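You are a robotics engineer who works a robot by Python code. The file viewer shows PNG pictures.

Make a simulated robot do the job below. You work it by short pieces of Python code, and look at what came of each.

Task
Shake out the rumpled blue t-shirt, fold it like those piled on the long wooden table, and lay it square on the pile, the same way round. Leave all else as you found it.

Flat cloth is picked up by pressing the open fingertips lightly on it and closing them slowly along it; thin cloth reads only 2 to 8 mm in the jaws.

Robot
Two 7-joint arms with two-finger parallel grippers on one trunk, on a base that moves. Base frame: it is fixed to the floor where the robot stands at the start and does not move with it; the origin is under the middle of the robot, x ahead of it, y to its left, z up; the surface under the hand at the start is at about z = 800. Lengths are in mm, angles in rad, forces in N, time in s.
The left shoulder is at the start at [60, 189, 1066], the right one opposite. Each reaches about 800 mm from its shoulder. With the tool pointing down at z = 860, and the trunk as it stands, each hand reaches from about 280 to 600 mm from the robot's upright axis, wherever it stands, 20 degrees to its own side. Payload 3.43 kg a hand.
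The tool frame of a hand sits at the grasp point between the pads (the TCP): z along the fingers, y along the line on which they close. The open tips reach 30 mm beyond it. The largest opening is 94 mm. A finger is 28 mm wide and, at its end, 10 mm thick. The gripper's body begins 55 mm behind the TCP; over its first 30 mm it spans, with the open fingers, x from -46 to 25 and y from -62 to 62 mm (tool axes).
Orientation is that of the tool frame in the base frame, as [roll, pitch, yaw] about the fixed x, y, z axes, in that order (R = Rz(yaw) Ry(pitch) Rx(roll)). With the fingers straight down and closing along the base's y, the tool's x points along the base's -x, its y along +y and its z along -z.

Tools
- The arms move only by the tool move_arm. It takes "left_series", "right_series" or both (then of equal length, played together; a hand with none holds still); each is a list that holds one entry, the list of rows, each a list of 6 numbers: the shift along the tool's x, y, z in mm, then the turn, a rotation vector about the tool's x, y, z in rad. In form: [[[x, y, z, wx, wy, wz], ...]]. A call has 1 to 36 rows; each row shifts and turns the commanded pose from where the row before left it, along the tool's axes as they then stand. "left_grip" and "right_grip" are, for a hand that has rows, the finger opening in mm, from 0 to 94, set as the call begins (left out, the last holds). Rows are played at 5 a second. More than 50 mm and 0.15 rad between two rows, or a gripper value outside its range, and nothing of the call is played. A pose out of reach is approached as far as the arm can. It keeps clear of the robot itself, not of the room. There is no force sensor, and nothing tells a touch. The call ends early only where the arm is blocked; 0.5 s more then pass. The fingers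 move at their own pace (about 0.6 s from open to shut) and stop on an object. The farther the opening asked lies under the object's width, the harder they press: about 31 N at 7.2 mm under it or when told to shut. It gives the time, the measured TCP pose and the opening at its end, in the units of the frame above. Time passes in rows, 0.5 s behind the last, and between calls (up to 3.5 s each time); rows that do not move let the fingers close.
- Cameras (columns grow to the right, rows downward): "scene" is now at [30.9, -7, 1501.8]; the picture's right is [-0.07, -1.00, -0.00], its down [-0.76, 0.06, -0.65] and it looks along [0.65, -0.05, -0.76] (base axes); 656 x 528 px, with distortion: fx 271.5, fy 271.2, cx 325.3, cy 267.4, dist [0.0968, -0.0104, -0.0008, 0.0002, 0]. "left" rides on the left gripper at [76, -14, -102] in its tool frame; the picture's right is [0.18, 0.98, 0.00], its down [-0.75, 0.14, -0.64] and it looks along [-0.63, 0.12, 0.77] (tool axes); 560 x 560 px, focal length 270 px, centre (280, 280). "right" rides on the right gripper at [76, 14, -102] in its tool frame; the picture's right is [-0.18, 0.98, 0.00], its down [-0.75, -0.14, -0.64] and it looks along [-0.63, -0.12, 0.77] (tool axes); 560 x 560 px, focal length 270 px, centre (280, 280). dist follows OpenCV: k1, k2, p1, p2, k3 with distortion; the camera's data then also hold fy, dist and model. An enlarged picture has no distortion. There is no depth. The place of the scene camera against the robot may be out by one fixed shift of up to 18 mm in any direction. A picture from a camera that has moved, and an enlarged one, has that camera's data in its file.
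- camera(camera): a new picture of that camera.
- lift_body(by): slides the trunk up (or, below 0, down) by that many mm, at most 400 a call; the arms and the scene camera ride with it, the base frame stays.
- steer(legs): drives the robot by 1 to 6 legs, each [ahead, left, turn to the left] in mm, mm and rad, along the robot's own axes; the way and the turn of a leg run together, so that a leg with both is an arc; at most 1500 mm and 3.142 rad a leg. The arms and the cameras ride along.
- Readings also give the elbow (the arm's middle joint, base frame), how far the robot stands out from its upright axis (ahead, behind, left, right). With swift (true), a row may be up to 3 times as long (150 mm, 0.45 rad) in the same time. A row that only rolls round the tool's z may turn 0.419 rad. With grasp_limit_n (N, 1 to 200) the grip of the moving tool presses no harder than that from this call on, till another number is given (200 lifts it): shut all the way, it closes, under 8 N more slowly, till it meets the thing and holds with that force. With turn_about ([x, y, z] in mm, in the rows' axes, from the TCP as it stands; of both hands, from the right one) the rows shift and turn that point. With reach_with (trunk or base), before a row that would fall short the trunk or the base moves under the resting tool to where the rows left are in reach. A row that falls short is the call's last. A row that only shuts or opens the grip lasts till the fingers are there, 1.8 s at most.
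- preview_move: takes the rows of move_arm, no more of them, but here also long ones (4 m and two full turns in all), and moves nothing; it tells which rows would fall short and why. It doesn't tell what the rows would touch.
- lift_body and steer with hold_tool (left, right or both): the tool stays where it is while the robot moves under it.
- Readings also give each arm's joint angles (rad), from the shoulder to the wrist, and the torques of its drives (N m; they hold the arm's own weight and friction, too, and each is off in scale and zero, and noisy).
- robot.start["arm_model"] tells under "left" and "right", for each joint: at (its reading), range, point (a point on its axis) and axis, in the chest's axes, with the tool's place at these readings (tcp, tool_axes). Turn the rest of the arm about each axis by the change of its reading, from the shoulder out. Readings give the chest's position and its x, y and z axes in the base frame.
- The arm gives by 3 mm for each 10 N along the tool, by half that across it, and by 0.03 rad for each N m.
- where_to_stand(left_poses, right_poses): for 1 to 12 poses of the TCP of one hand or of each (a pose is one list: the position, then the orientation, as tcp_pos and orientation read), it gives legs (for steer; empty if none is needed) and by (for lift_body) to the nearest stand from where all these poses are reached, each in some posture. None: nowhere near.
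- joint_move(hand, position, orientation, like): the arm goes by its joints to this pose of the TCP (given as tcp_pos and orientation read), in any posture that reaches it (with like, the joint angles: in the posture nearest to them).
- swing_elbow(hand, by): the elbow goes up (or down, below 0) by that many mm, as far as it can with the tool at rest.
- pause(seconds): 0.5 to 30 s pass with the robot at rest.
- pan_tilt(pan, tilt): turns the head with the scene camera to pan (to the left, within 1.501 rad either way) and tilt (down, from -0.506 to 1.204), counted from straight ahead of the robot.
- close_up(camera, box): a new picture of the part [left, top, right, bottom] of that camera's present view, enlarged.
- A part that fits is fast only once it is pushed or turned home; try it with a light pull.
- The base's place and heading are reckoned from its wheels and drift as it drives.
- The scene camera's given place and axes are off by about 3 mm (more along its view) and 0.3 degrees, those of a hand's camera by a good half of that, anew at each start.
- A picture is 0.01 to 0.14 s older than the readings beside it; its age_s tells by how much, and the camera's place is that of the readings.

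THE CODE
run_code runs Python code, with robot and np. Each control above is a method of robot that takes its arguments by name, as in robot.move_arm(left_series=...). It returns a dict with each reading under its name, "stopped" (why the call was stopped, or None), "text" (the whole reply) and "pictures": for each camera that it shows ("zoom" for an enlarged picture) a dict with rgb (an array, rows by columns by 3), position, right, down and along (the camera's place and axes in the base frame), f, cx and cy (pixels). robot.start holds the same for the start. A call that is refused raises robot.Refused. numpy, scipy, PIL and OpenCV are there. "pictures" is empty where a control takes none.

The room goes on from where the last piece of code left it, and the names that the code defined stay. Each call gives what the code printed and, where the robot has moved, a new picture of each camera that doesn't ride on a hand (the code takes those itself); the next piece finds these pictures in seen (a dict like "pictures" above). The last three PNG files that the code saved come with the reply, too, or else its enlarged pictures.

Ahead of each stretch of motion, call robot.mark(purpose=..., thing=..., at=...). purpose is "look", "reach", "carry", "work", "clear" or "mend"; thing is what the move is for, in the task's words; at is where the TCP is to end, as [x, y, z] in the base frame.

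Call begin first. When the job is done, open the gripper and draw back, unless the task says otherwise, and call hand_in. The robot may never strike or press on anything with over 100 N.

Request:
begin()

```text
The code runs in /workdir/runs/start0.
clock: 0.0
left_tcp_pos: [476.4, 80.7, 987.4]
left_orientation: [-3.141, -0.001, -3.141]
left_width: 94.1
left_joint angles: [-0.253, 0.421, 0.204, 1.557, 0.0, 0.96, 0.253]
left_joint torques: [-0.46, -11.97, -8.51, -5.56, 0.12, 0.04, 0.05]
left_elbow: [241.3, 139.7, 1320.2]
right_tcp_pos: [354.6, -215.3, 997.9]
right_orientation: [3.141, -0.001, -3.141]
right_width: 93.9
right_joint angles: [0.084, 0.035, 0.211, 2.11, 0.0, 0.785, -0.084]
right_joint torques: [0.47, -10.43, -9.05, -3.45, 0.03, 0.05, -0.02]
right_elbow: [138.3, -192.7, 1371.5]
trunk travel left (down, up): [-638.0, 352.0]
robot x, y, heading: [-0.2, -1.1, 0.001]
stands out: [523.0, 230.0, 268.0, 276.0]
chest position: [1.8, -1.5, 1065.1]
chest axes: [[1.0, 0.0, -0.0014], [0.0, 1.0, 0.0004], [0.0014, -0.0004, 1.0]]
head pan, tilt: [-0.073, 0.866]
at 0 s; pictures: scene
```

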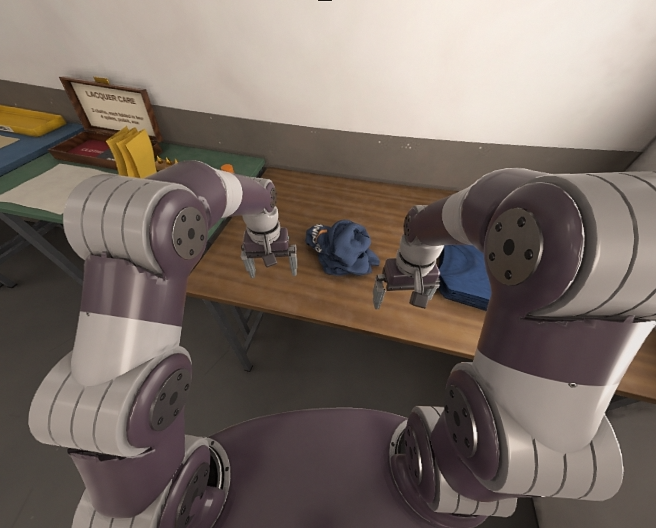

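```python
from PIL import Image
import cv2, json
print(robot.start.keys())
print(robot.start['arm_model'])
def save(p,name):
    Image.fromarray(np.asarray(p['rgb']).astype(np.uint8)).save(name)
P={}
for c in ['left','right']:
    r=robot.camera(camera=c); P[c]=r['pictures'][c]; save(P[c],c+'.png')
    print({k:v for k,v in P[c].items() if k!='rgb'})
r=robot.close_up(camera='scene',box=[270,170,520,370]); z=r['pictures']['zoom']; save(z,'z.png'); print({k:v for k,v in z.items() if k!='rgb'})
print({k:v for k,v in robot.start['pictures']['scene'].items() if k!='rgb'})
print(r.keys())
```

```text
dict_keys(['stopped', 'text', 'clock', 'left_tcp_pos', 'left_orientation', 'left_width', 'left_joint angles', 'left_joint torques', 'left_elbow', 'right_tcp_pos', 'right_orientation', 'right_width', 'right_joint angles', 'right_joint torques', 'right_elbow', 'trunk travel left (down, up)', 'robot x, y, heading', 'stands out', 'chest position', 'chest axes', 'head pan, tilt', 'pictures', 'arm_model'])
{'left': {'at': [-0.25325, 0.42045, 0.20438, 1.55701, -0.00017, 0.95941, 0.25325], 'range': [[-2.25147, 2.25147], [-0.31416, 2.70526], [-0.45379, 1.65806], [0.03491, 2.56563], [-2.86234, 2.86234], [-2.00713, 0.95993], [-3.00197, 3.00197]], 'point': [[58.7, 189.2, -99.6], [58.5, 189.2, 0.4], [121.1, 173.0, 145.4], [238.1, 142.7, 254.1], [326.0, 120.0, 233.0], [472.0, 82.2, 127.7], [472.1, 82.2, 57.7]], 'axis': [[-0.0014, 0.0004, 1.0], [0.2506, 0.9681, 0.0], [0.2506, 0.9681, 0.0], [0.2506, 0.9681, 0.0], [-0.7937, 0.2055, 0.5725], [0.2507, 0.9681, 0.0001], [-0.0017, 0.0003, 1.0]], 'slides': [False, False, False, False, False, False, False], 'tcp': [472.3, 82.1, -77.3], 'tool_axes': [[-1.0, 0.0001, -0.0017], [0.0001, 1.0, -0.0003], [0.0017, -0.0003, -1.0]]}, 'right': {'at': [0.08395, 0.0356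, 0.21101, 2.10958, 0.0, 0.78505, -0.08395], 'range': [[-2.25147, 2.25147], [-0.31416, 2.70526], [-0.45379, 1.65806], [0.03491, 2.56563], [-2.86234, 2.86234], [-2.00713, 0.95993], [-3.00197, 3.00197]], 'point': [[58.7, -188.5, -99.5], [58.5, -188.5, 0.5], [64.0, -188.9, 159.2], [135.9, -194.9, 304.8], [221.4, -202.1, 268.3], [351.2, -213.0, 138.4], [351.3, -213.1, 68.4]], 'axis': [[0.0014, -0.0004, -1.0], [0.0838, 0.9965, -0.0002], [0.0838, 0.9965, -0.0002], [0.0838, 0.9965, -0.0002], [0.7056, -0.0595, -0.7061], [0.0838, 0.9965, -0.0002], [0.0018, -0.0004, -1.0]], 'slides': [False, False, False, False, False, False, False], 'tcp': [351.5, -213.1, -66.6], 'tool_axes': [[-1.0, -0.0001, -0.0018], [-0.0001, 1.0, -0.0004], [0.0018, -0.0004, -1.0]]}}
{'position': array([ 399.3,   67.5, 1090.8]), 'right': array([-1.832e-01,  9.831e-01,  1.000e-04]), 'down': array([0.7542, 0.1405, 0.6414]), 'along': array([ 0.6305,  0.1175, -0.7672]), 'f': 269.8, 'cx': 280.0, 'cy': 280.0, 'age_s': 0.097}
{'position': array([ 277.9, -198.9, 1100.8]), 'right': array([1.847e-01, 9.828e-01, 1.000e-04]), 'down': array([ 0.7537, -0.1418,  0.6417]), 'along': array([ 0.6307, -0.1184, -0.7669]), 'f': 269.8, 'cx': 280.0, 'cy': 280.0, 'age_s': 0.102}
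{'position': array([  30.9,   -7. , 1501.8]), 'right': array([-7.360e-02, -9.973e-01, -3.000e-04]), 'down': array([-0.7602,  0.0563, -0.6472]), 'along': array([ 0.6455, -0.0475, -0.7623]), 'f': 726.7, 'cx': 151.9, 'cy': 256.7, 'age_s': 0.098}
{'position': array([  30.9,   -7. , 1501.8]), 'right': array([-7.360e-02, -9.973e-01, -3.000e-04]), 'down': array([-0.7602,  0.0563, -0.6472]), 'along': array([ 0.6455, -0.0475, -0.7623]), 'f': 271.5, 'cx': 325.3, 'cy': 267.4, 'fy': 271.2, 'dist': array([ 0.0968, -0.0104, -0.0008,  0.0002,  0.    ]), 'model': 'radial', 'age_s': 0.098}
dict_keys(['stopped', 'text', '2.68 times; it has an f, cx and cy of its own', 'pictures'])
at 0 s; pictures: left.png, right.png, z.png
```

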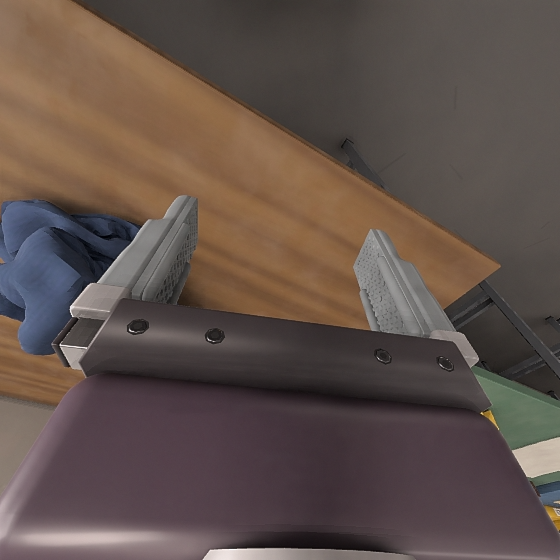

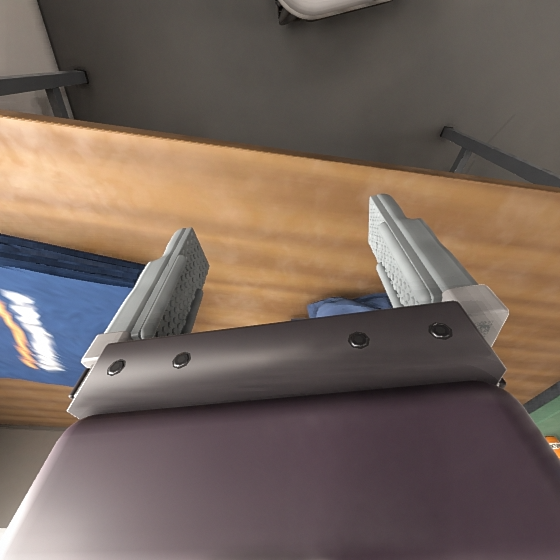

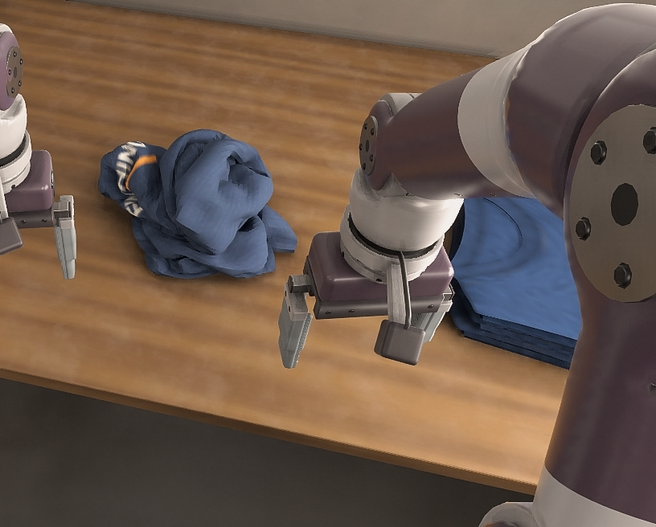

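```python
def ray(p,u,v):
    if 'dist' in p:
        K=np.array([[p['f'],0,p['cx']],[0,p['fy'],p['cy']],[0,0,1.]])
        x,y=cv2.undistortPoints(np.array([[[u,v]]],float),K,np.array(p['dist']))[0,0]
    else:
        x=(u-p['cx'])/p['f']; y=(v-p['cy'])/p['f']
    d=x*np.array(p['right'])+y*np.array(p['down'])+np.array(p['along'])
    return np.array(p['position'],float),d/np.linalg.norm(d)
def onz(p,u,v,z=800):
    o,d=ray(p,u,v); return o+d*(z-o[2])/d[2]
def proj(p,X):
    X=np.atleast_2d(np.array(X,float))-np.array(p['position'])
    c=np.stack([X@np.array(p['right']),X@np.array(p['down']),X@np.array(p['along'])],1)
    x=c[:,0]/c[:,2]; y=c[:,1]/c[:,2]
    if 'dist' in p:
        k1,k2,p1,p2,k3=p['dist']; r2=x*x+y*y; s=1+k1*r2+k2*r2**2+k3*r2**3
        x,y=x*s+2*p1*x*y+p2*(r2+2*x*x), y*s+p1*(r2+2*y*y)+2*p2*x*y
        return np.stack([x*p['f']+p['cx'],y*p['fy']+p['cy']],1)
    return np.stack([x*p['f']+p['cx'],y*p['f']+p['cy']],1)
def tri(*obs):
    A=np.zeros((3,3));b=np.zeros(3);R=[]
    for p,u,v in obs:
        o,d=ray(p,u,v);M=np.eye(3)-np.outer(d,d);A+=M;b+=M@o;R.append((o,M))
    X=np.linalg.solve(A,b);return X,[round(float(np.linalg.norm(M@(X-o))),1) for o,M in R]
def zoom(c,box,name):
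    z=robot.close_up(camera=c,box=list(box))['pictures']['zoom']; save(z,name); return z
np.set_printoptions(precision=3,suppress=True)
S0=robot.start['pictures']['scene']
z1=zoom('scene',[295,200,395,285],'z1.png')
z2=zoom('right',[0,210,200,410],'z2.png')
z3=zoom('scene',[410,225,520,325],'z3.png')
for nm,uv in [('front l',(186,292)),('front r',(475,359)),('front rr',(650,398)),('back l',(266,168)),('back r',(455,191)),('shirt',(343,255)),('pile',(440,295)),('pile',(487,310))]:
    print(nm,onz(S0,*uv))
for uv in [(501,265),(85,5),(450,305)]: print('L',onz(P['left'],*uv))
for uv in [(0,112),(559,188),(0,233),(150,265)]: print('R',onz(P['right'],*uv))
```

```text
front l [557.405 384.511 800.   ]
front r [ 289.092 -410.567  800.   ]
front rr [ 189.674 -744.044  800.   ]
back l [1271.192  187.178  800.   ]
back r [1013.626 -638.215  800.   ]
shirt [ 677.804 -117.182  800.   ]
pile [ 487.97  -393.824  800.   ]
pile [ 428.052 -507.279  800.   ]
L [558.145 398.941 800.   ]
L [398.108 -83.166 800.   ]
L [639.66  375.666 800.   ]
R [ 270.087 -469.655  800.   ]
R [450.239  89.892 800.   ]
R [ 383.229 -580.091  800.   ]
R [ 465.211 -417.791  800.   ]
at 0 s; pictures: z1.png, z2.png, z3.png
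```

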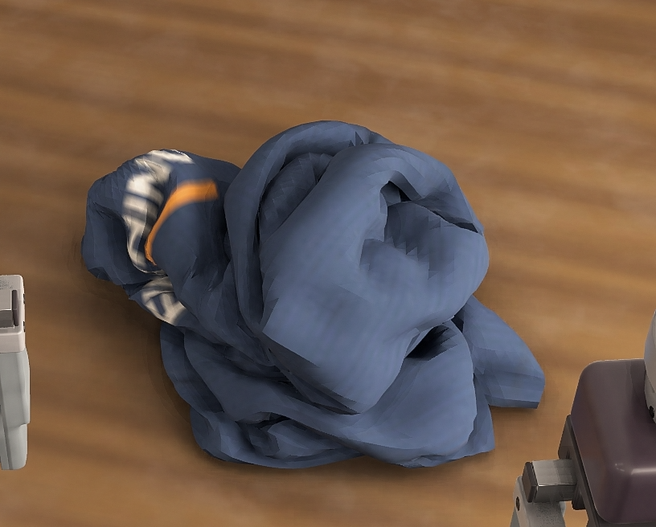

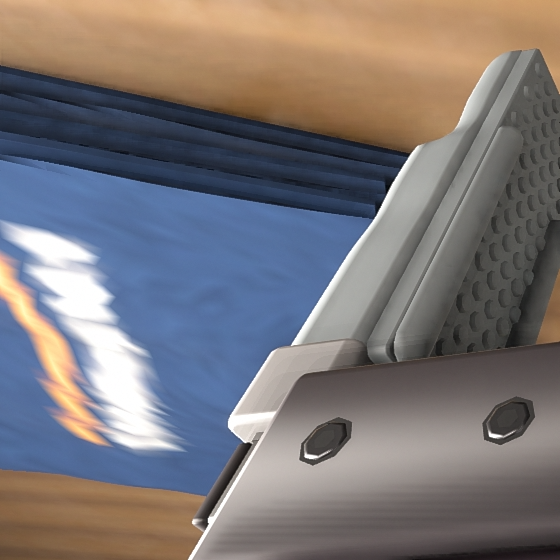

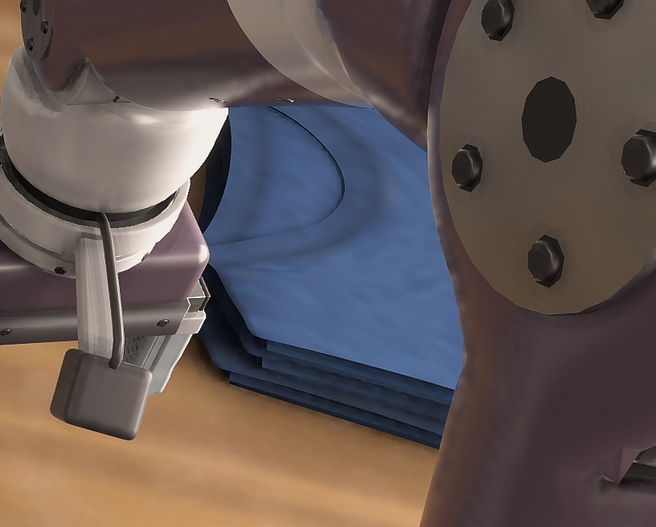

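```python
from scipy.spatial.transform import Rotation as Rot
from scipy.optimize import least_squares
AM=robot.start['arm_model']
def fk(h,q,full=False):
    m=AM[h]; R=np.eye(3); t=np.zeros(3); pts=[]
    for i in range(7):
        a=np.array(m['axis'][i]); a=a/np.linalg.norm(a); p=np.array(m['point'][i])
        pts.append(R@p+t)
        Ri=Rot.from_rotvec(a*(q[i]-m['at'][i])).as_matrix()
        t=R@(p-Ri@p)+t; R=R@Ri
    T=np.array(m['tool_axes']).T
    pos=R@np.array(m['tcp'])+t
    return (pos,R@T,np.array(pts)) if full else (pos,R@T)
def ik(h,pos,R,q0=None):
    m=AM[h]; rg=np.array(m['range']); q0=np.array(m['at'] if q0 is None else q0)
    q0=np.clip(q0,rg[:,0]+1e-3,rg[:,1]-1e-3)
    def f(q):
        p,Rq=fk(h,q); return np.r_[p-pos,200*Rot.from_matrix(Rq@R.T).as_rotvec(),0.3*(q-q0)]
    s=least_squares(f,q0,bounds=(rg[:,0],rg[:,1]))
    return s.x,np.linalg.norm(s.fun[:6])
Rdown=np.diag([-1.,1,-1])
def Rt(yaw=0,tilt=0,side=0):
    # tilt>0: fingers point forward (along yawed +x)
    return Rot.from_euler('z',yaw).as_matrix()@Rot.from_euler('y',-tilt).as_matrix()@Rot.from_euler('x',side).as_matrix()@Rdown
for cz in [900,1000,1065,1200,1300]:
  for tilt in [0,0.4,0.8]:
    ok=[x for x in range(200,950,25) if ik('left',np.array([x,189,830-cz]),Rt(0,tilt))[1]<2]
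    print(cz,tilt,ok[0] if ok else None,ok[-1] if ok else None)
z2=zoom('right',[0,220,100,320],'z2.png')
z3=zoom('right',[60,230,160,330],'z3.png')
z1=zoom('left',[0,180,180,360],'z1.png')
```

```text
900 0 225 475
900 0.4 325 700
900 0.8 375 775
1000 0 200 575
1000 0.4 275 725
1000 0.8 300 800
1065 0 200 600
1065 0.4 200 725
1065 0.8 200 775
1200 0 200 600
1200 0.4 200 700
1200 0.8 200 750
1300 0 200 575
1300 0.4 200 650
1300 0.8 200 700
at 0 s; pictures: z2.png, z3.png, z1.png
```

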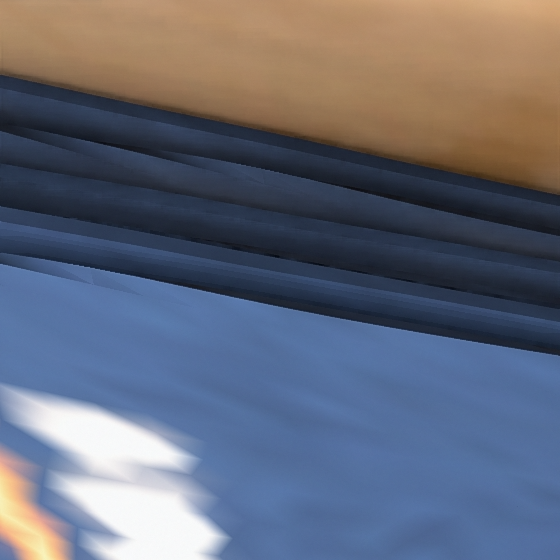

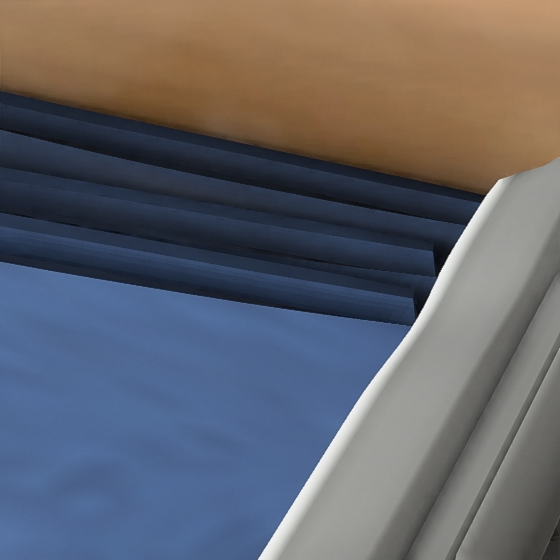

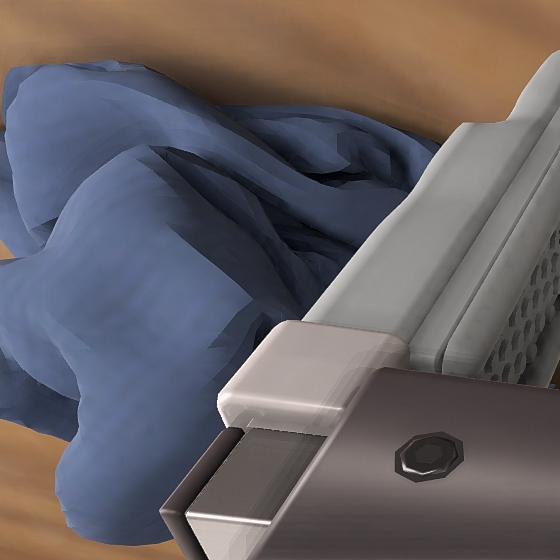

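```python
zs=zoom('scene',[170,260,330,390],'z1.png')
zr=zoom('right',[230,0,430,200],'z2.png')
print('foot',onz(S0,248,368,0),onz(P['left'],345,143,0),onz(P['right'],445,130,0),onz(P['right'],82,75,0))
for z in [0,150,300]: print('base',onz(P['right'],300,20,z),onz(P['right'],390,0,z))
for z in [780,790,800,810,820]:
    pts=np.array([onz(S0,190,292,z),onz(S0,475,357,z),onz(P['left'],501,265,z),onz(P['left'],85,5,z),onz(P['right'],0,115,z),onz(P['right'],559,191,z)])
    n=np.array([np.cos(-.325),np.sin(-.325),0]); print(z,pts@n)
```

```text
foot [616.75  371.703   0.   ] [602.308 349.968   0.   ] [595.935 351.186   0.   ] [ 209.876 -841.112    0.   ]
base [ 212.794 -126.506    0.   ] [219.365 131.042   0.   ]
base [ 221.666 -136.371  150.   ] [227.341  86.082 150.   ]
base [ 230.537 -146.235  300.   ] [235.317  41.123 300.   ]
780 [419.031 421.389 404.615 407.054 414.025 406.015]
790 [413.663 415.988 403.078 405.438 411.308 403.548]
800 [408.294 410.586 401.541 403.823 408.591 401.081]
810 [402.925 405.185 400.004 402.207 405.874 398.613]
820 [397.557 399.784 398.467 400.592 403.157 396.146]
at 0 s; pictures: z1.png, z2.png
```

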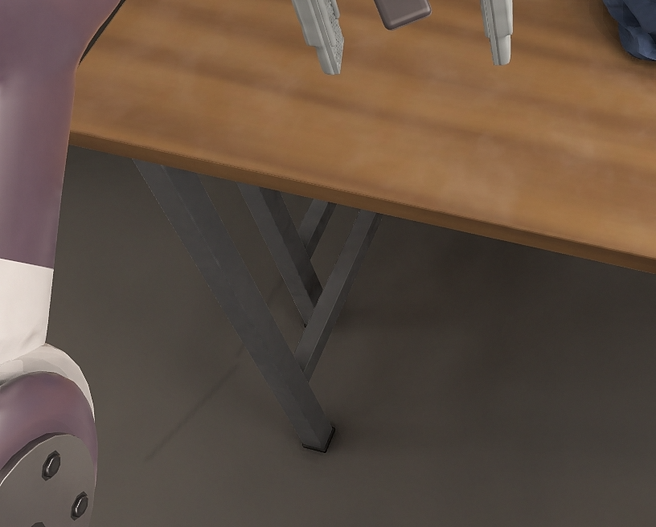

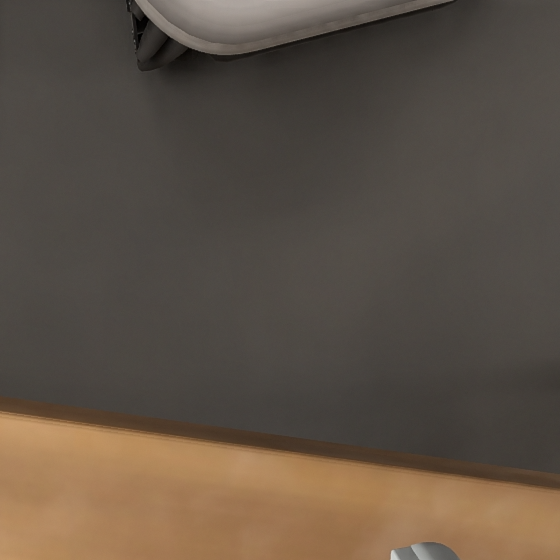

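```python
TH=-0.325
N=np.array([np.cos(TH),np.sin(TH),0]); T=np.array([-np.sin(TH),np.cos(TH),0]); Z=np.array([0,0,1.])
RT=np.stack([N,T,Z],1)
def W(p): return RT@np.array(p,float)     # table frame -> base frame
def TB(p): return RT.T@np.array(p,float)
ST=dict(robot.start)
def upd(r):
    for k,v in r.items():
        if k not in('pictures',): ST[k]=v
    if r.get('stopped'): print('STOPPED',r['stopped'])
    return r
def pose(h): return np.array(ST[h+'_tcp_pos'],float),Rot.from_euler('xyz',ST[h+'_orientation']).as_matrix()
def show():
    for h in['left','right']:
        p,R=pose(h); print(h,TB(p).round(1),'z',TB(R[:,2]).round(2),'y',TB(R[:,1]).round(2),'w',ST[h+'_width'],'q',np.round(ST[h+'_joint angles'],2))
    x,y,a=ST['robot x, y, heading']; print('base',TB([x,y,0]).round(1),round(a-TH,3),'chest z',ST['chest position'][2],'t',ST['clock'])
def leg_to(n,t,a):
    x,y,h=ST['robot x, y, heading']; d=W([n,t,0])[:2]-np.array([x,y]); th=(TH+a)-h
    c,s=np.cos(-h-th/2),np.sin(-h-th/2); v=np.array([c*d[0]-s*d[1],s*d[0]+c*d[1]])/np.sinc(th/2/np.pi)
    return [float(v[0]),float(v[1]),float(th)]
for uv in [(0,375),(75,385),(0,258),(135,285)]: print([TB(onz(P['right'],*uv,z)).round() for z in(840,860)])
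l=leg_to(130,130,0); print(l)
robot.mark(purpose='reach',thing='rumpled blue t-shirt',at=W([606,211,987]).tolist())
r=upd(robot.steer(legs=[l])); show(); print(r['text'])
```

```text
[array([ 832., -534.,  840.]), array([ 793., -501.,  860.])]
[array([ 849., -413.,  840.]), array([ 809., -389.,  860.])]
[array([ 555., -401.,  840.]), array([ 538., -378.,  860.])]
[array([ 577., -252.,  840.]), array([ 558., -240.,  860.])]
[150.05668061114102, 108.77945343899695, -0.326]
left [605.8 215.8 988.5] z [-0. -0. -1.] y [-0.01  1.   -0.  ] w 94.1 q [-0.25  0.42  0.2   1.56  0.    0.96  0.25]
right [487.9 -80.9 998.4] z [-0. -0. -1.] y [-0.01  1.   -0.  ] w 93.9 q [ 0.09  0.04  0.21  2.11  0.    0.79 -0.09]
base [133.6 133.2   0. ] 0.006 chest z 1065.7 t 2.1
clock: 2.1
left_tcp_pos: [643.0, 11.1, 988.5]
left_orientation: [-3.14, -0.002, 2.824]
left_width: 94.1
left_joint angles: [-0.253, 0.421, 0.204, 1.557, 0.0, 0.96, 0.253]
left_joint torques: [-0.07, -11.57, -9.31, -5.35, 0.07, 0.05, 0.03]
left_elbow: [441.5, 141.9, 1320.1]
right_tcp_pos: [436.5, -232.4, 998.4]
right_orientation: [-3.141, -0.001, 2.822]
right_width: 93.9
right_joint angles: [0.086, 0.035, 0.211, 2.11, 0.0, 0.787, -0.086]
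right_joint torques: [0.44, -9.68, -8.89, -3.65, 0.06, 0.04, -0.02]
right_elbow: [239.5, -145.5, 1372.4]
trunk travel left (down, up): [-638.0, 352.0]
robot x, y, heading: [169.1, 83.6, -0.319]
stands out: [522.0, 251.0, 268.0, 276.0]
chest position: [168.7, 82.8, 1065.7]
chest axes: [[0.9493, -0.3145, -0.0009], [0.3145, 0.9493, 0.0004], [0.0007, -0.0007, 1.0]]
head pan, tilt: [-0.073, 0.866]
at 2 s; pictures: scene
```

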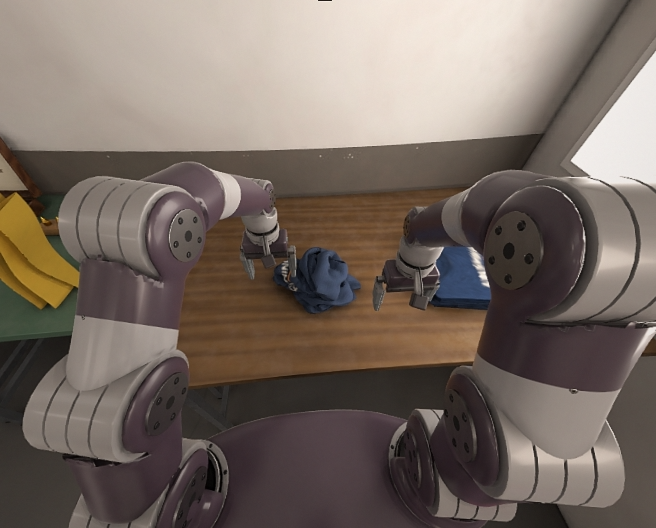

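```python
S1=seen['scene']
a=zoom('scene',[268,238,368,320],'z1.png')
L1=robot.camera(camera='left')['pictures']['left']; R1=robot.camera(camera='right')['pictures']['right']
Image.fromarray(np.hstack([L1['rgb'],R1['rgb']])).save('lr.png')
b=zoom('left',[0,60,260,320],'z2.png')
```

```text
at 2 s; pictures: z1.png, lr.png, z2.png
```

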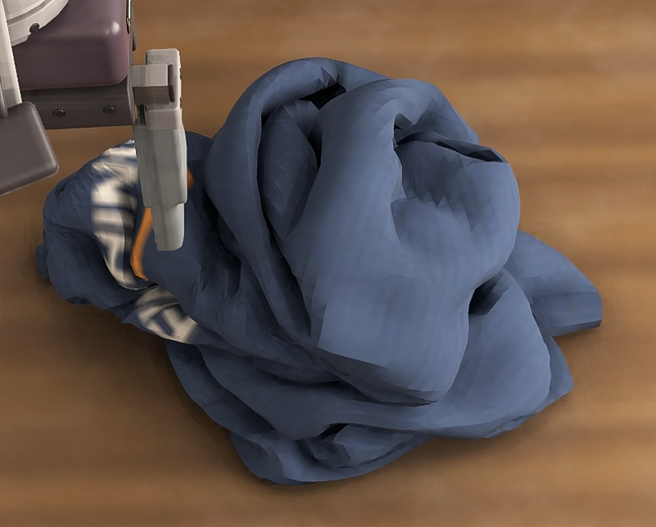

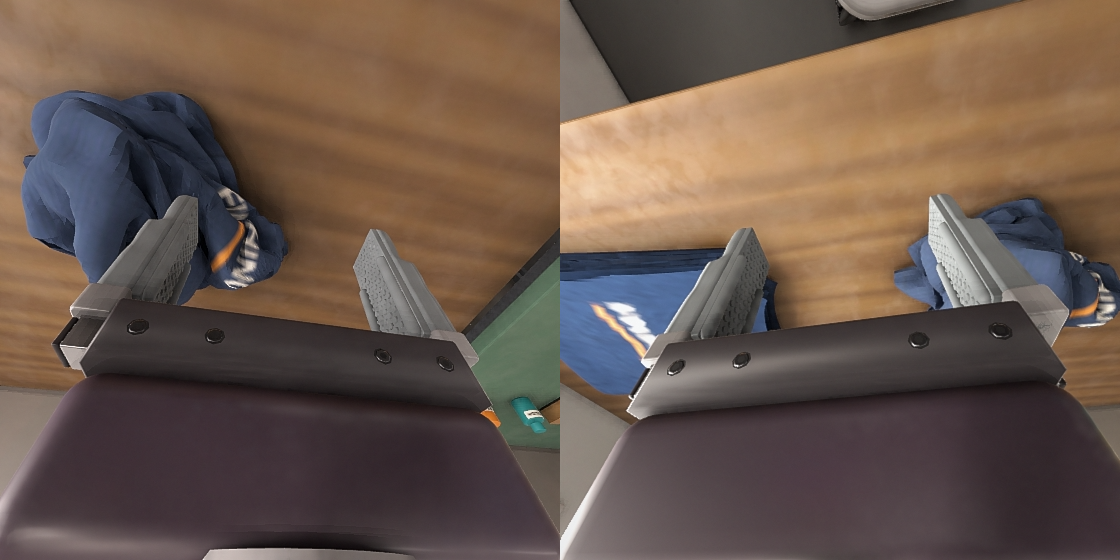

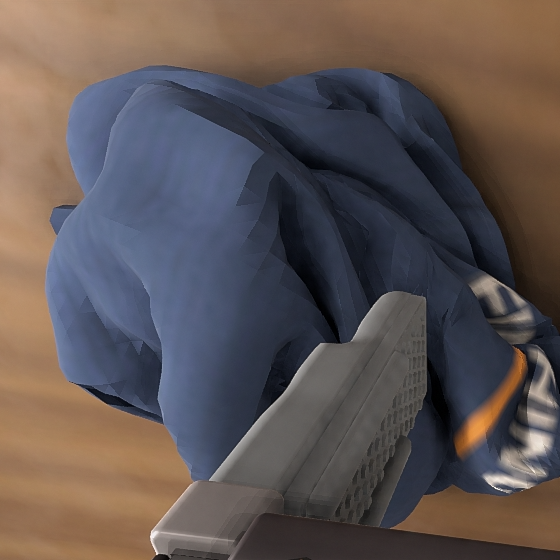

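```python
a2=zoom('scene',[268,250,318,300],'z1.png')
b2=zoom('left',[190,170,320,300],'z2.png')
c2=zoom('right',[320,180,560,340],'z3.png')
# fingertip check of the scene camera
for h in['left','right']:
    p,R=pose(h)
    for s in(-1,1): print(h,s,proj(S1,p+R@np.array([0,s*52,30])),proj(a,p+R@np.array([0,s*52,30])))
```

```text
left -1 [[298.842 273.984]] [[204.106 231.812]]
left 1 [[257.687 276.472]] [[-58.503 247.622]]
right -1 [[428.941 304.517]] [[1031.579  425.291]]
right 1 [[383.348 307.098]] [[745.695 443.78 ]]
at 2 s; pictures: z1.png, z2.png, z3.png
```

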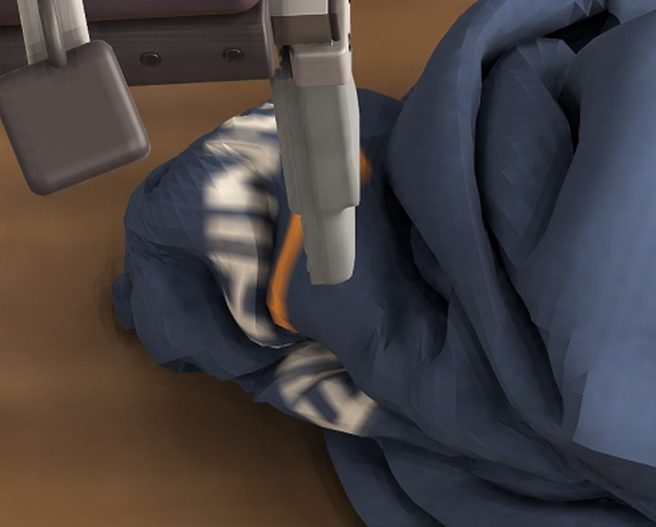

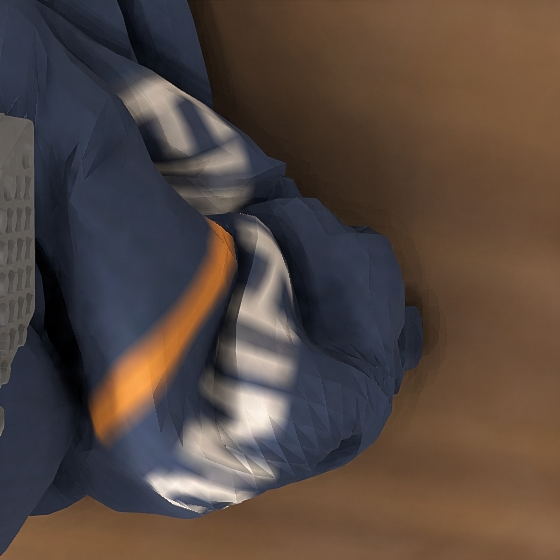

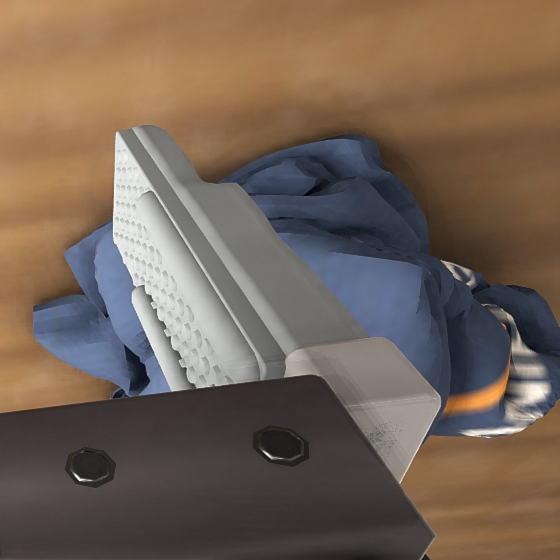

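```python
f1=zoom('scene',[235,235,310,295],'z1.png')
f2=zoom('scene',[365,265,440,325],'z2.png')
from PIL import ImageDraw
def mark_img(p,pts,name,col=(255,0,0)):
    im=Image.fromarray(np.asarray(p['rgb']).astype(np.uint8)); d=ImageDraw.Draw(im)
    for u,v in proj(p,pts): d.ellipse([u-2,v-2,u+2,v+2],fill=col)
    im.save(name)
def tips(h):
    p,R=pose(h); w=ST[h+'_width']/2
    return [p+R@np.array([x,s*(w+y),30]) for s in(-1,1) for x in(-9,9) for y in(0,10)]
mark_img(f1,tips('left'),'z1.png'); mark_img(f2,tips('right'),'z2.png')
print(proj(f1,tips('left')),proj(f2,tips('right')))
mark_img(L1,tips('left'),'z3.png')
```

```text
[[538.322 319.896]
 [572.27  317.868]
 [538.84  367.555]
 [573.358 365.46 ]
 [216.605 339.113]
 [182.173 341.17 ]
 [211.678 387.409]
 [176.659 389.534]] [[527.318 316.988]
 [564.363 314.614]
 [548.763 375.189]
 [586.484 372.726]
 [176.755 339.453]
 [139.13  341.864]
 [191.744 398.495]
 [153.42  400.997]]
at 2 s; pictures: z1.png, z2.png, z3.png
```

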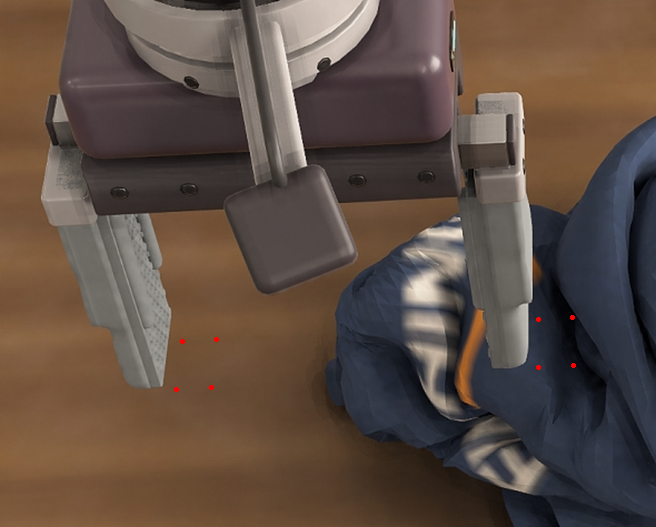

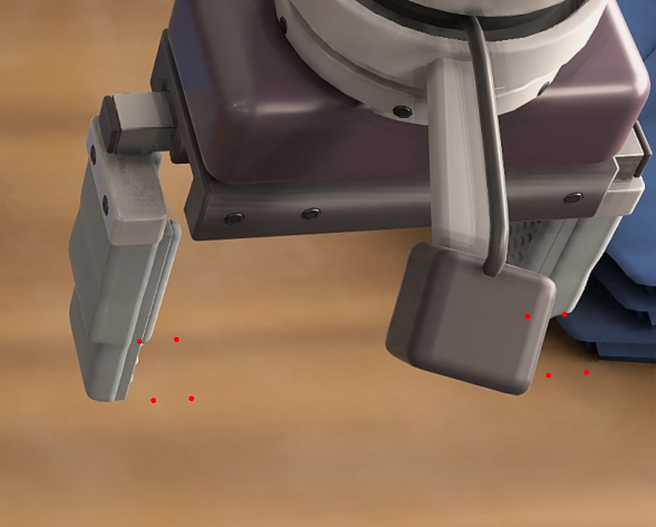

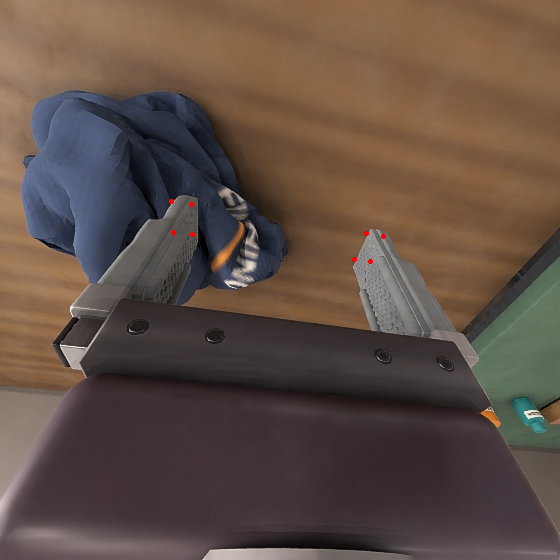

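```python
def sh(p,s):
    q=dict(p); q['position']=np.array(p['position'])+s; return q
tl=np.array(tips('left')); tr=np.array(tips('right'))
obs=[(f1,(tl[2]+tl[3])/2,(509,367)),(f1,(tl[6]+tl[7])/2,(146,387)),(f2,(tr[6]+tr[7])/2,(108,401))]
s=least_squares(lambda s:np.r_[np.concatenate([proj(sh(p,s),X)[0]-uv for p,X,uv in obs]),0.3*s],np.zeros(3)); print(TB(s.x),s.fun)
SH_T=TB(s.x)   # in the robot's axes (heading ~ table)
def fix(p,a=None):
    if a is None: a=ST['robot x, y, heading'][2]
    return sh(p,Rot.from_euler('z',a).as_matrix()@SH_T)
def scene(): return fix(robot.camera(camera='scene')['pictures']['scene'])
def zs(box,name): return fix(zoom('scene',box,name))
A=fix(a); A2=fix(a2)
for nm,o in [('nub',[(A2,113,290),(b2,421,335)]),('swoosh end',[(A2,290,330),(b2,215,223)]),('top corner',[(A,318,347),(b,263,152)]),('right tip',[(A,600,320),(c2,34,307)]),('corner2',[(A,574,386),(c2,64,253),(b,52,208)])]:
    X,e=tri(*o); print(nm,TB(X).round(),e)
X,e=tri((P['left'],501,265),(fix(S0,0),0,0)) if False else (None,None)
for uv in [(190,387),(330,374),(473,363)]: print(TB(onz(fix(S1),*uv)))
for uv in [(0,123),(465,0)]: print(TB(onz(R1,*uv)))
for uv in [(559,230),(465,325)]: print(TB(onz(L1,*uv)))
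```

```text
[ -4.197 -14.845   4.501] [-2.686  0.581  0.892  2.379  1.941 -2.656 -2.615 -3.818  1.35 ]
nub [671. 235. 868.] [1.5, 1.5]
swoosh end [658. 186. 860.] [2.5, 2.5]
top corner [589. 107. 894.] [2.7, 2.7]
right tip [653. -33. 810.] [4.0, 4.0]
corner2 [631. -17. 807.] [7.6, 14.1, 21.4]
[401.103 422.59  800.   ]
[403.011  82.583 800.   ]
[ 411.344 -284.326  800.   ]
[ 411.293 -343.802  800.   ]
[403.624  82.823 800.   ]
[627.76  565.021 800.   ]
[805.96  561.013 800.   ]
at 2 s; pictures: none, as the robot has not moved
```

```python
from scipy.spatial.transform import Slerp
from scipy.interpolate import PchipInterpolator
A0=fix(z1,0) if False else None
X,e=tri((A2,290,330),(b2,215,223),(c2,508,327)); print('swoosh end',TB(X),e)
X,e=tri((A2,222,146),(b2,200,512),(c2,500,434)); print('text end',TB(X),e)
print(TB(onz(b2,421,335,815)),TB(onz(A2,113,290,815)))
def RR(yaw=0,tilt=0,side=0,roll=0):
    return RT@Rt(yaw,tilt,side)@Rot.from_euler('z',roll).as_matrix()
def path(h,wps,start=None):
    p0,R0=start if start is not None else pose(h)
    ps=[p0]+[W(w[0]) for w in wps]; Rs=[R0]
    for w in wps: Rs.append(w[1] if len(w)>1 and w[1] is not None else Rs[-1])
    return np.array(ps),Rs
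def seglen(ps,Rs,v,w):
    return np.array([max(np.linalg.norm(ps[i+1]-ps[i])/v,Rot.from_matrix(Rs[i].T@Rs[i+1]).magnitude()/w,0.3) for i in range(len(ps)-1)])
def torows(P,Rm):
    return [np.r_[Rm[i].T@(P[i+1]-P[i]),Rot.from_matrix(Rm[i].T@Rm[i+1]).as_rotvec()].tolist() for i in range(len(P)-1)]
def plan(left=None,right=None,v=40,w=0.12,ease=True,lim=(49,0.148),smooth=True):
    H={h:path(h,x) for h,x in(('left',left),('right',right)) if x}
    Ls={h:seglen(*H[h],v,w) for h in H}
    if len(H)==2 and len(Ls['left'])==len(Ls['right']):
        m=np.maximum(Ls['left'],Ls['right']); Ls={h:m for h in H}
    n=int(np.ceil(max(x.sum() for x in Ls.values())))+(1 if ease else 0)
    while True:
        out={};ok=True
        inc=np.ones(n)
        if ease and n>2: inc[0]=0.55; inc[-1]=0.45
        u=np.r_[0,np.cumsum(inc)]/inc.sum(); u=np.clip(u,0,1)
        for h in H:
            ps,Rs=H[h]; k=np.r_[0,np.cumsum(Ls[h])]/Ls[h].sum(); k[-1]=1
            Pp=PchipInterpolator(k,ps@RT)(u)@RT.T if smooth else np.stack([np.interp(u,k,ps[:,i]) for i in range(3)],1)
            Rm=Slerp(k,Rot.from_matrix(Rs))(u).as_matrix()
            rows=torows(Pp,Rm); out[h]=rows; a_=np.array(rows)
            if np.linalg.norm(a_[:,:3],axis=1).max()>lim[0] or np.linalg.norm(a_[:,3:],axis=1).max()>lim[1]: ok=False
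        if ok: return out
        n+=1
def prev(pl):
    r=robot.preview_move(**{h+'_series':[pl[h][:36]] for h in pl}); print(len(list(pl.values())[0]),'rows:',r['text'])
def play(pl,lg=None,rg=None,**kw):
    n=len(list(pl.values())[0]); r=None
    for i in range(0,n,36):
        a_={h+'_series':[pl[h][i:i+36]] for h in pl}
        if lg is not None and 'left' in pl: a_['left_grip']=lg
        if rg is not None and 'right' in pl: a_['right_grip']=rg
        r=upd(robot.move_arm(**a_,**kw))
        if r.get('stopped'): break
    return r
def go(left=None,right=None,lg=None,rg=None,v=40,w=0.12,ease=True,smooth=True,**kw):
    return play(plan(left,right,v,w,ease,smooth=smooth),lg,rg,**kw)
def grip(lg=None,rg=None,**kw):
    pl={}
    if lg is not None: pl['left']=[[0]*6]
    if rg is not None: pl['right']=[[0]*6]
    return play(pl,lg,rg,**kw)
def mk(purpose,thing,at): robot.mark(purpose=purpose,thing=thing,at=W(at).tolist())
prev(plan(left=[([685,232,910],RR(0,0.1)),([688,232,842],RR(0,0.1))]))
prev(plan(left=[([688,232,842],RR(0,0.1)),([690,200,1150],RR(-0.1,0.8)),([690,150,1540],RR(-0.4,1.5))]))
```

```text
swoosh end [653.45  185.773 867.308] [2.6, 2.7, 0.6]
text end [715.25  196.988 883.654] [6.8, 5.1, 1.8]
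[704.451 244.839 815.   ] [714.06  243.771 815.   ]
6 rows: every row is in reach
28 rows: every row is in reach
at 2 s; pictures: scene
```

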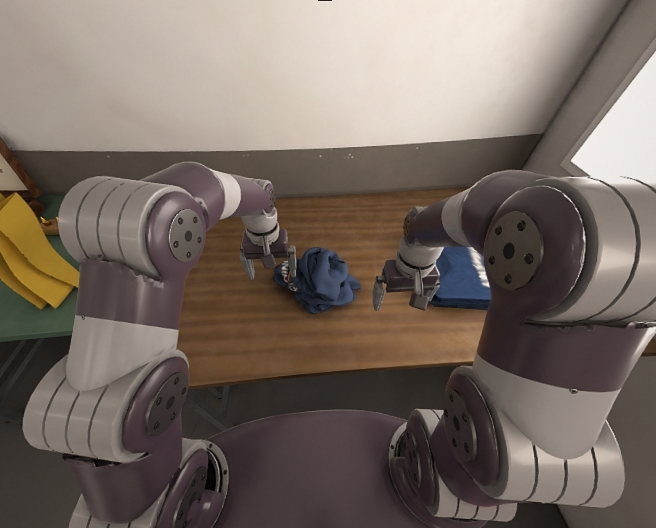

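```python
mk('reach','rumpled blue t-shirt',[688,230,850])
go(left=[([678,230,925],RR(0,0.1)),([688,230,850],RR(0,0.1))],lg=70,v=35)
L2=robot.camera(camera='left')['pictures']['left']; save(L2,'l.png')
grip(lg=0); show()
save(robot.camera(camera='left')['pictures']['left'],'l2.png')
```

```text
left [688.1 233.  851.3] z [ 0.1 -0.  -1. ] y [ 0.  1. -0.] w 5.4 q [-0.19  0.79  0.27  1.31 -0.03  0.68  0.2 ]
right [488.4 -80.9 998.2] z [-0. -0. -1.] y [-0.01  1.   -0.  ] w 93.9 q [ 0.09  0.04  0.21  2.11  0.    0.79 -0.09]
base [133.5 133.2   0. ] 0.006 chest z 1065.6 t 5.2
at 5 s; pictures: scene, l.png, l2.png
```

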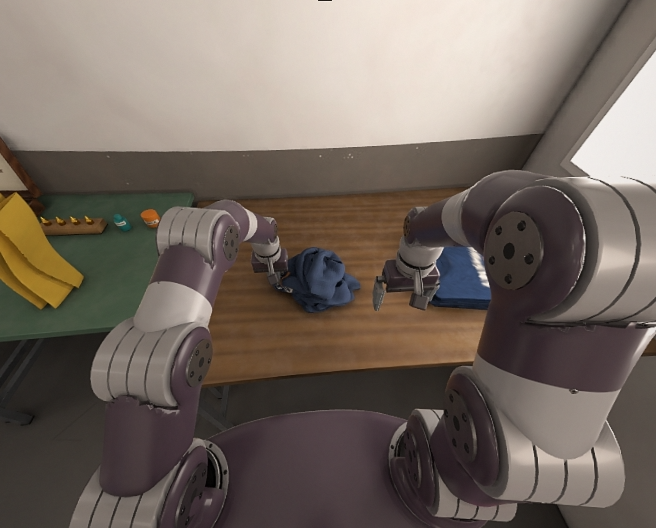

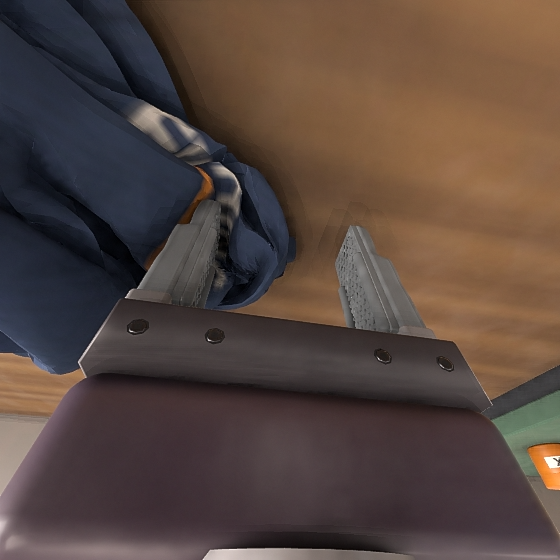

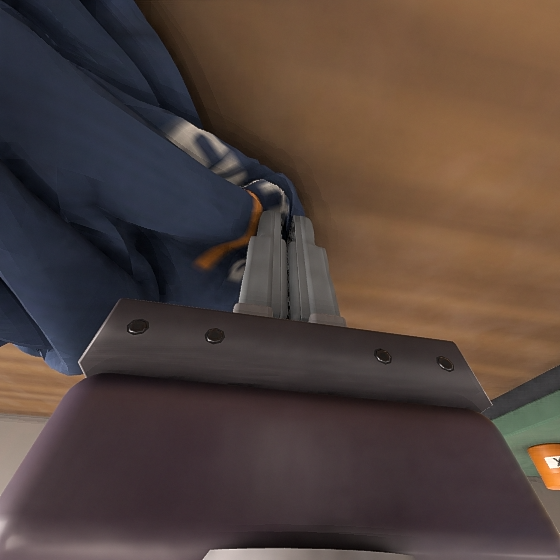

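```python
pl=plan(left=[([688,195,1150],RR(-0.15,0.7)),([690,150,1520],RR(-0.5,1.35))],v=45,w=0.13)
mk('work','shake out the blue t-shirt',[690,150,1520])
play(pl); show()
```

```text
left [ 687.9  147.7 1500.6] z [ 0.86 -0.45 -0.25] y [0.47 0.88 0.  ] w 5.2 q [-0.25  0.46 -0.21  0.63  0.28  0.97 -0.22]
right [487.9 -80.7 998.4] z [-0. -0. -1.] y [-0.01  1.   -0.  ] w 93.9 q [ 0.09  0.04  0.21  2.11  0.    0.79 -0.09]
base [133.5 133.2   0. ] 0.006 chest z 1065.8 t 8.9
at 9 s; pictures: scene
```

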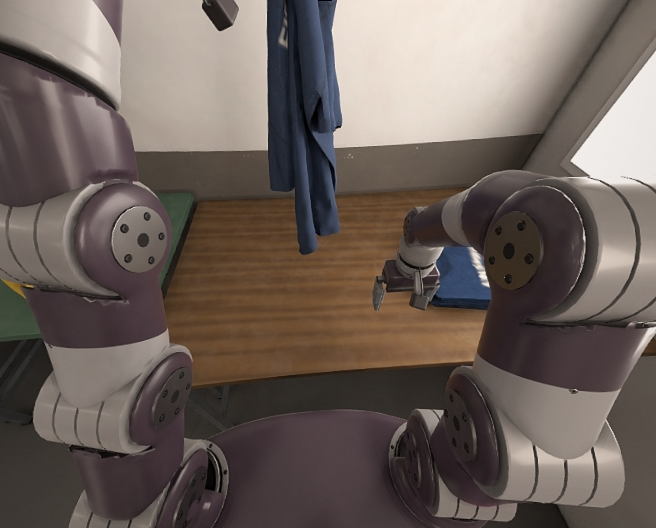

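```python
print(ST['text'][:300])
mk('look','collar and shoulders of the blue t-shirt',[688,148,1500])
r=upd(robot.pan_tilt(pan=0.0,tilt=0.45))
S2=scene(); 
a=zs([230,100,430,290],'z1.png'); b=zs([230,250,430,440],'z2.png')
L3=robot.camera(camera='left')['pictures']['left']; save(L3,'l.png')
```

```text
clock: 8.9
left_tcp_pos: [699.0, -79.7, 1500.6]
left_orientation: [3.136, 1.323, 2.326]
left_width: 5.2
left_joint angles: [-0.253, 0.463, -0.213, 0.627, 0.279, 0.969, -0.222]
left_joint torques: [-0.28, -10.95, -7.2, -5.58, 0.36, -1.43, 0.12]
left_elbow: [404.1, 166.8, 1353.4]
left hand out of reac
at 11 s; pictures: scene, z1.png, z2.png, l.png
```

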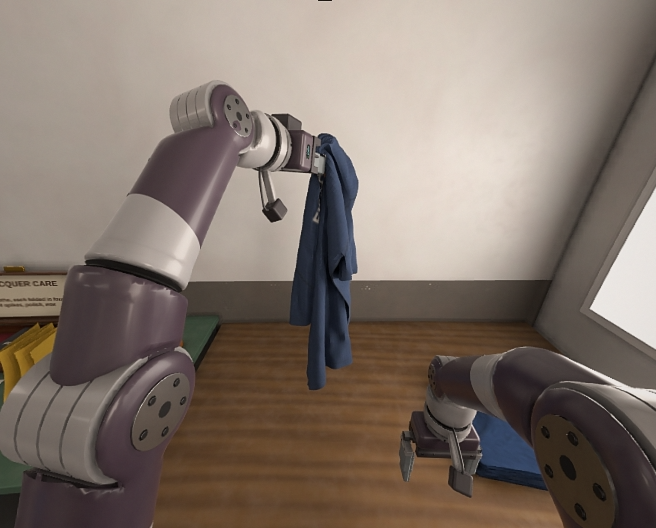

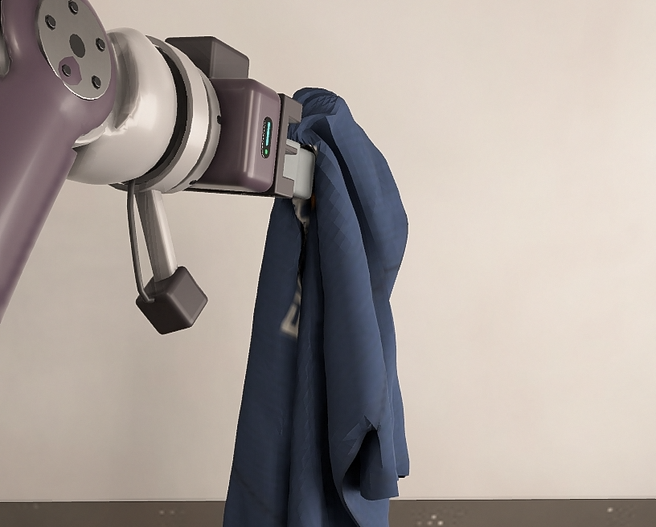

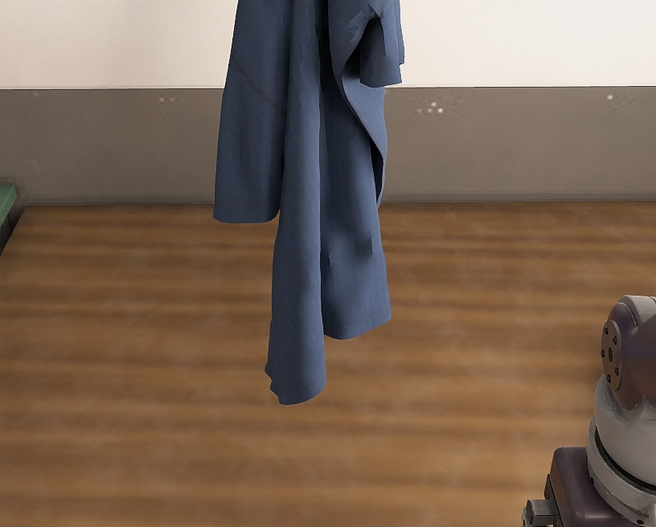

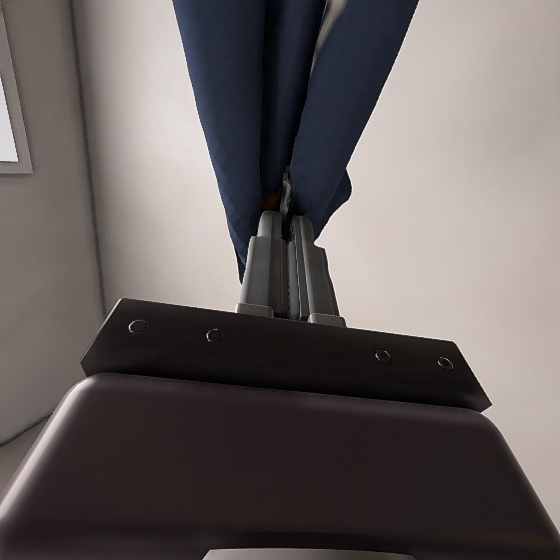

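```python
def onn(p,u,v,n):
    o,d=ray(p,u,v); o=TB(o); d=TB(d); return o+d*(n-o[0])/d[0]
def enh(p,name,g=0.6):
    im=np.asarray(p['rgb']).astype(float)/255; Image.fromarray((np.clip(im*1.5,0,1)**g*255).astype(np.uint8)).save(name)
a1=zs([280,125,380,205],'z1.png'); a2_=zs([280,205,380,285],'z2.png'); a3=zs([275,270,385,395],'z3.png')
enh(a1,'z1.png');enh(a2_,'z2.png');enh(a3,'z3.png')
for uv in[(300,324),(316,388),(340,368),(345,278),(328,135)]: print(uv,onn(S2,*uv,710).round())
```

```text
(300, 324) [ 710.  182. 1139.]
(316, 388) [710. 146. 927.]
(340, 368) [710.  82. 999.]
(345, 278) [ 710.   77. 1265.]
(328, 135) [ 710.  116. 1545.]
at 13 s; pictures: z1.png, z2.png, z3.png
```

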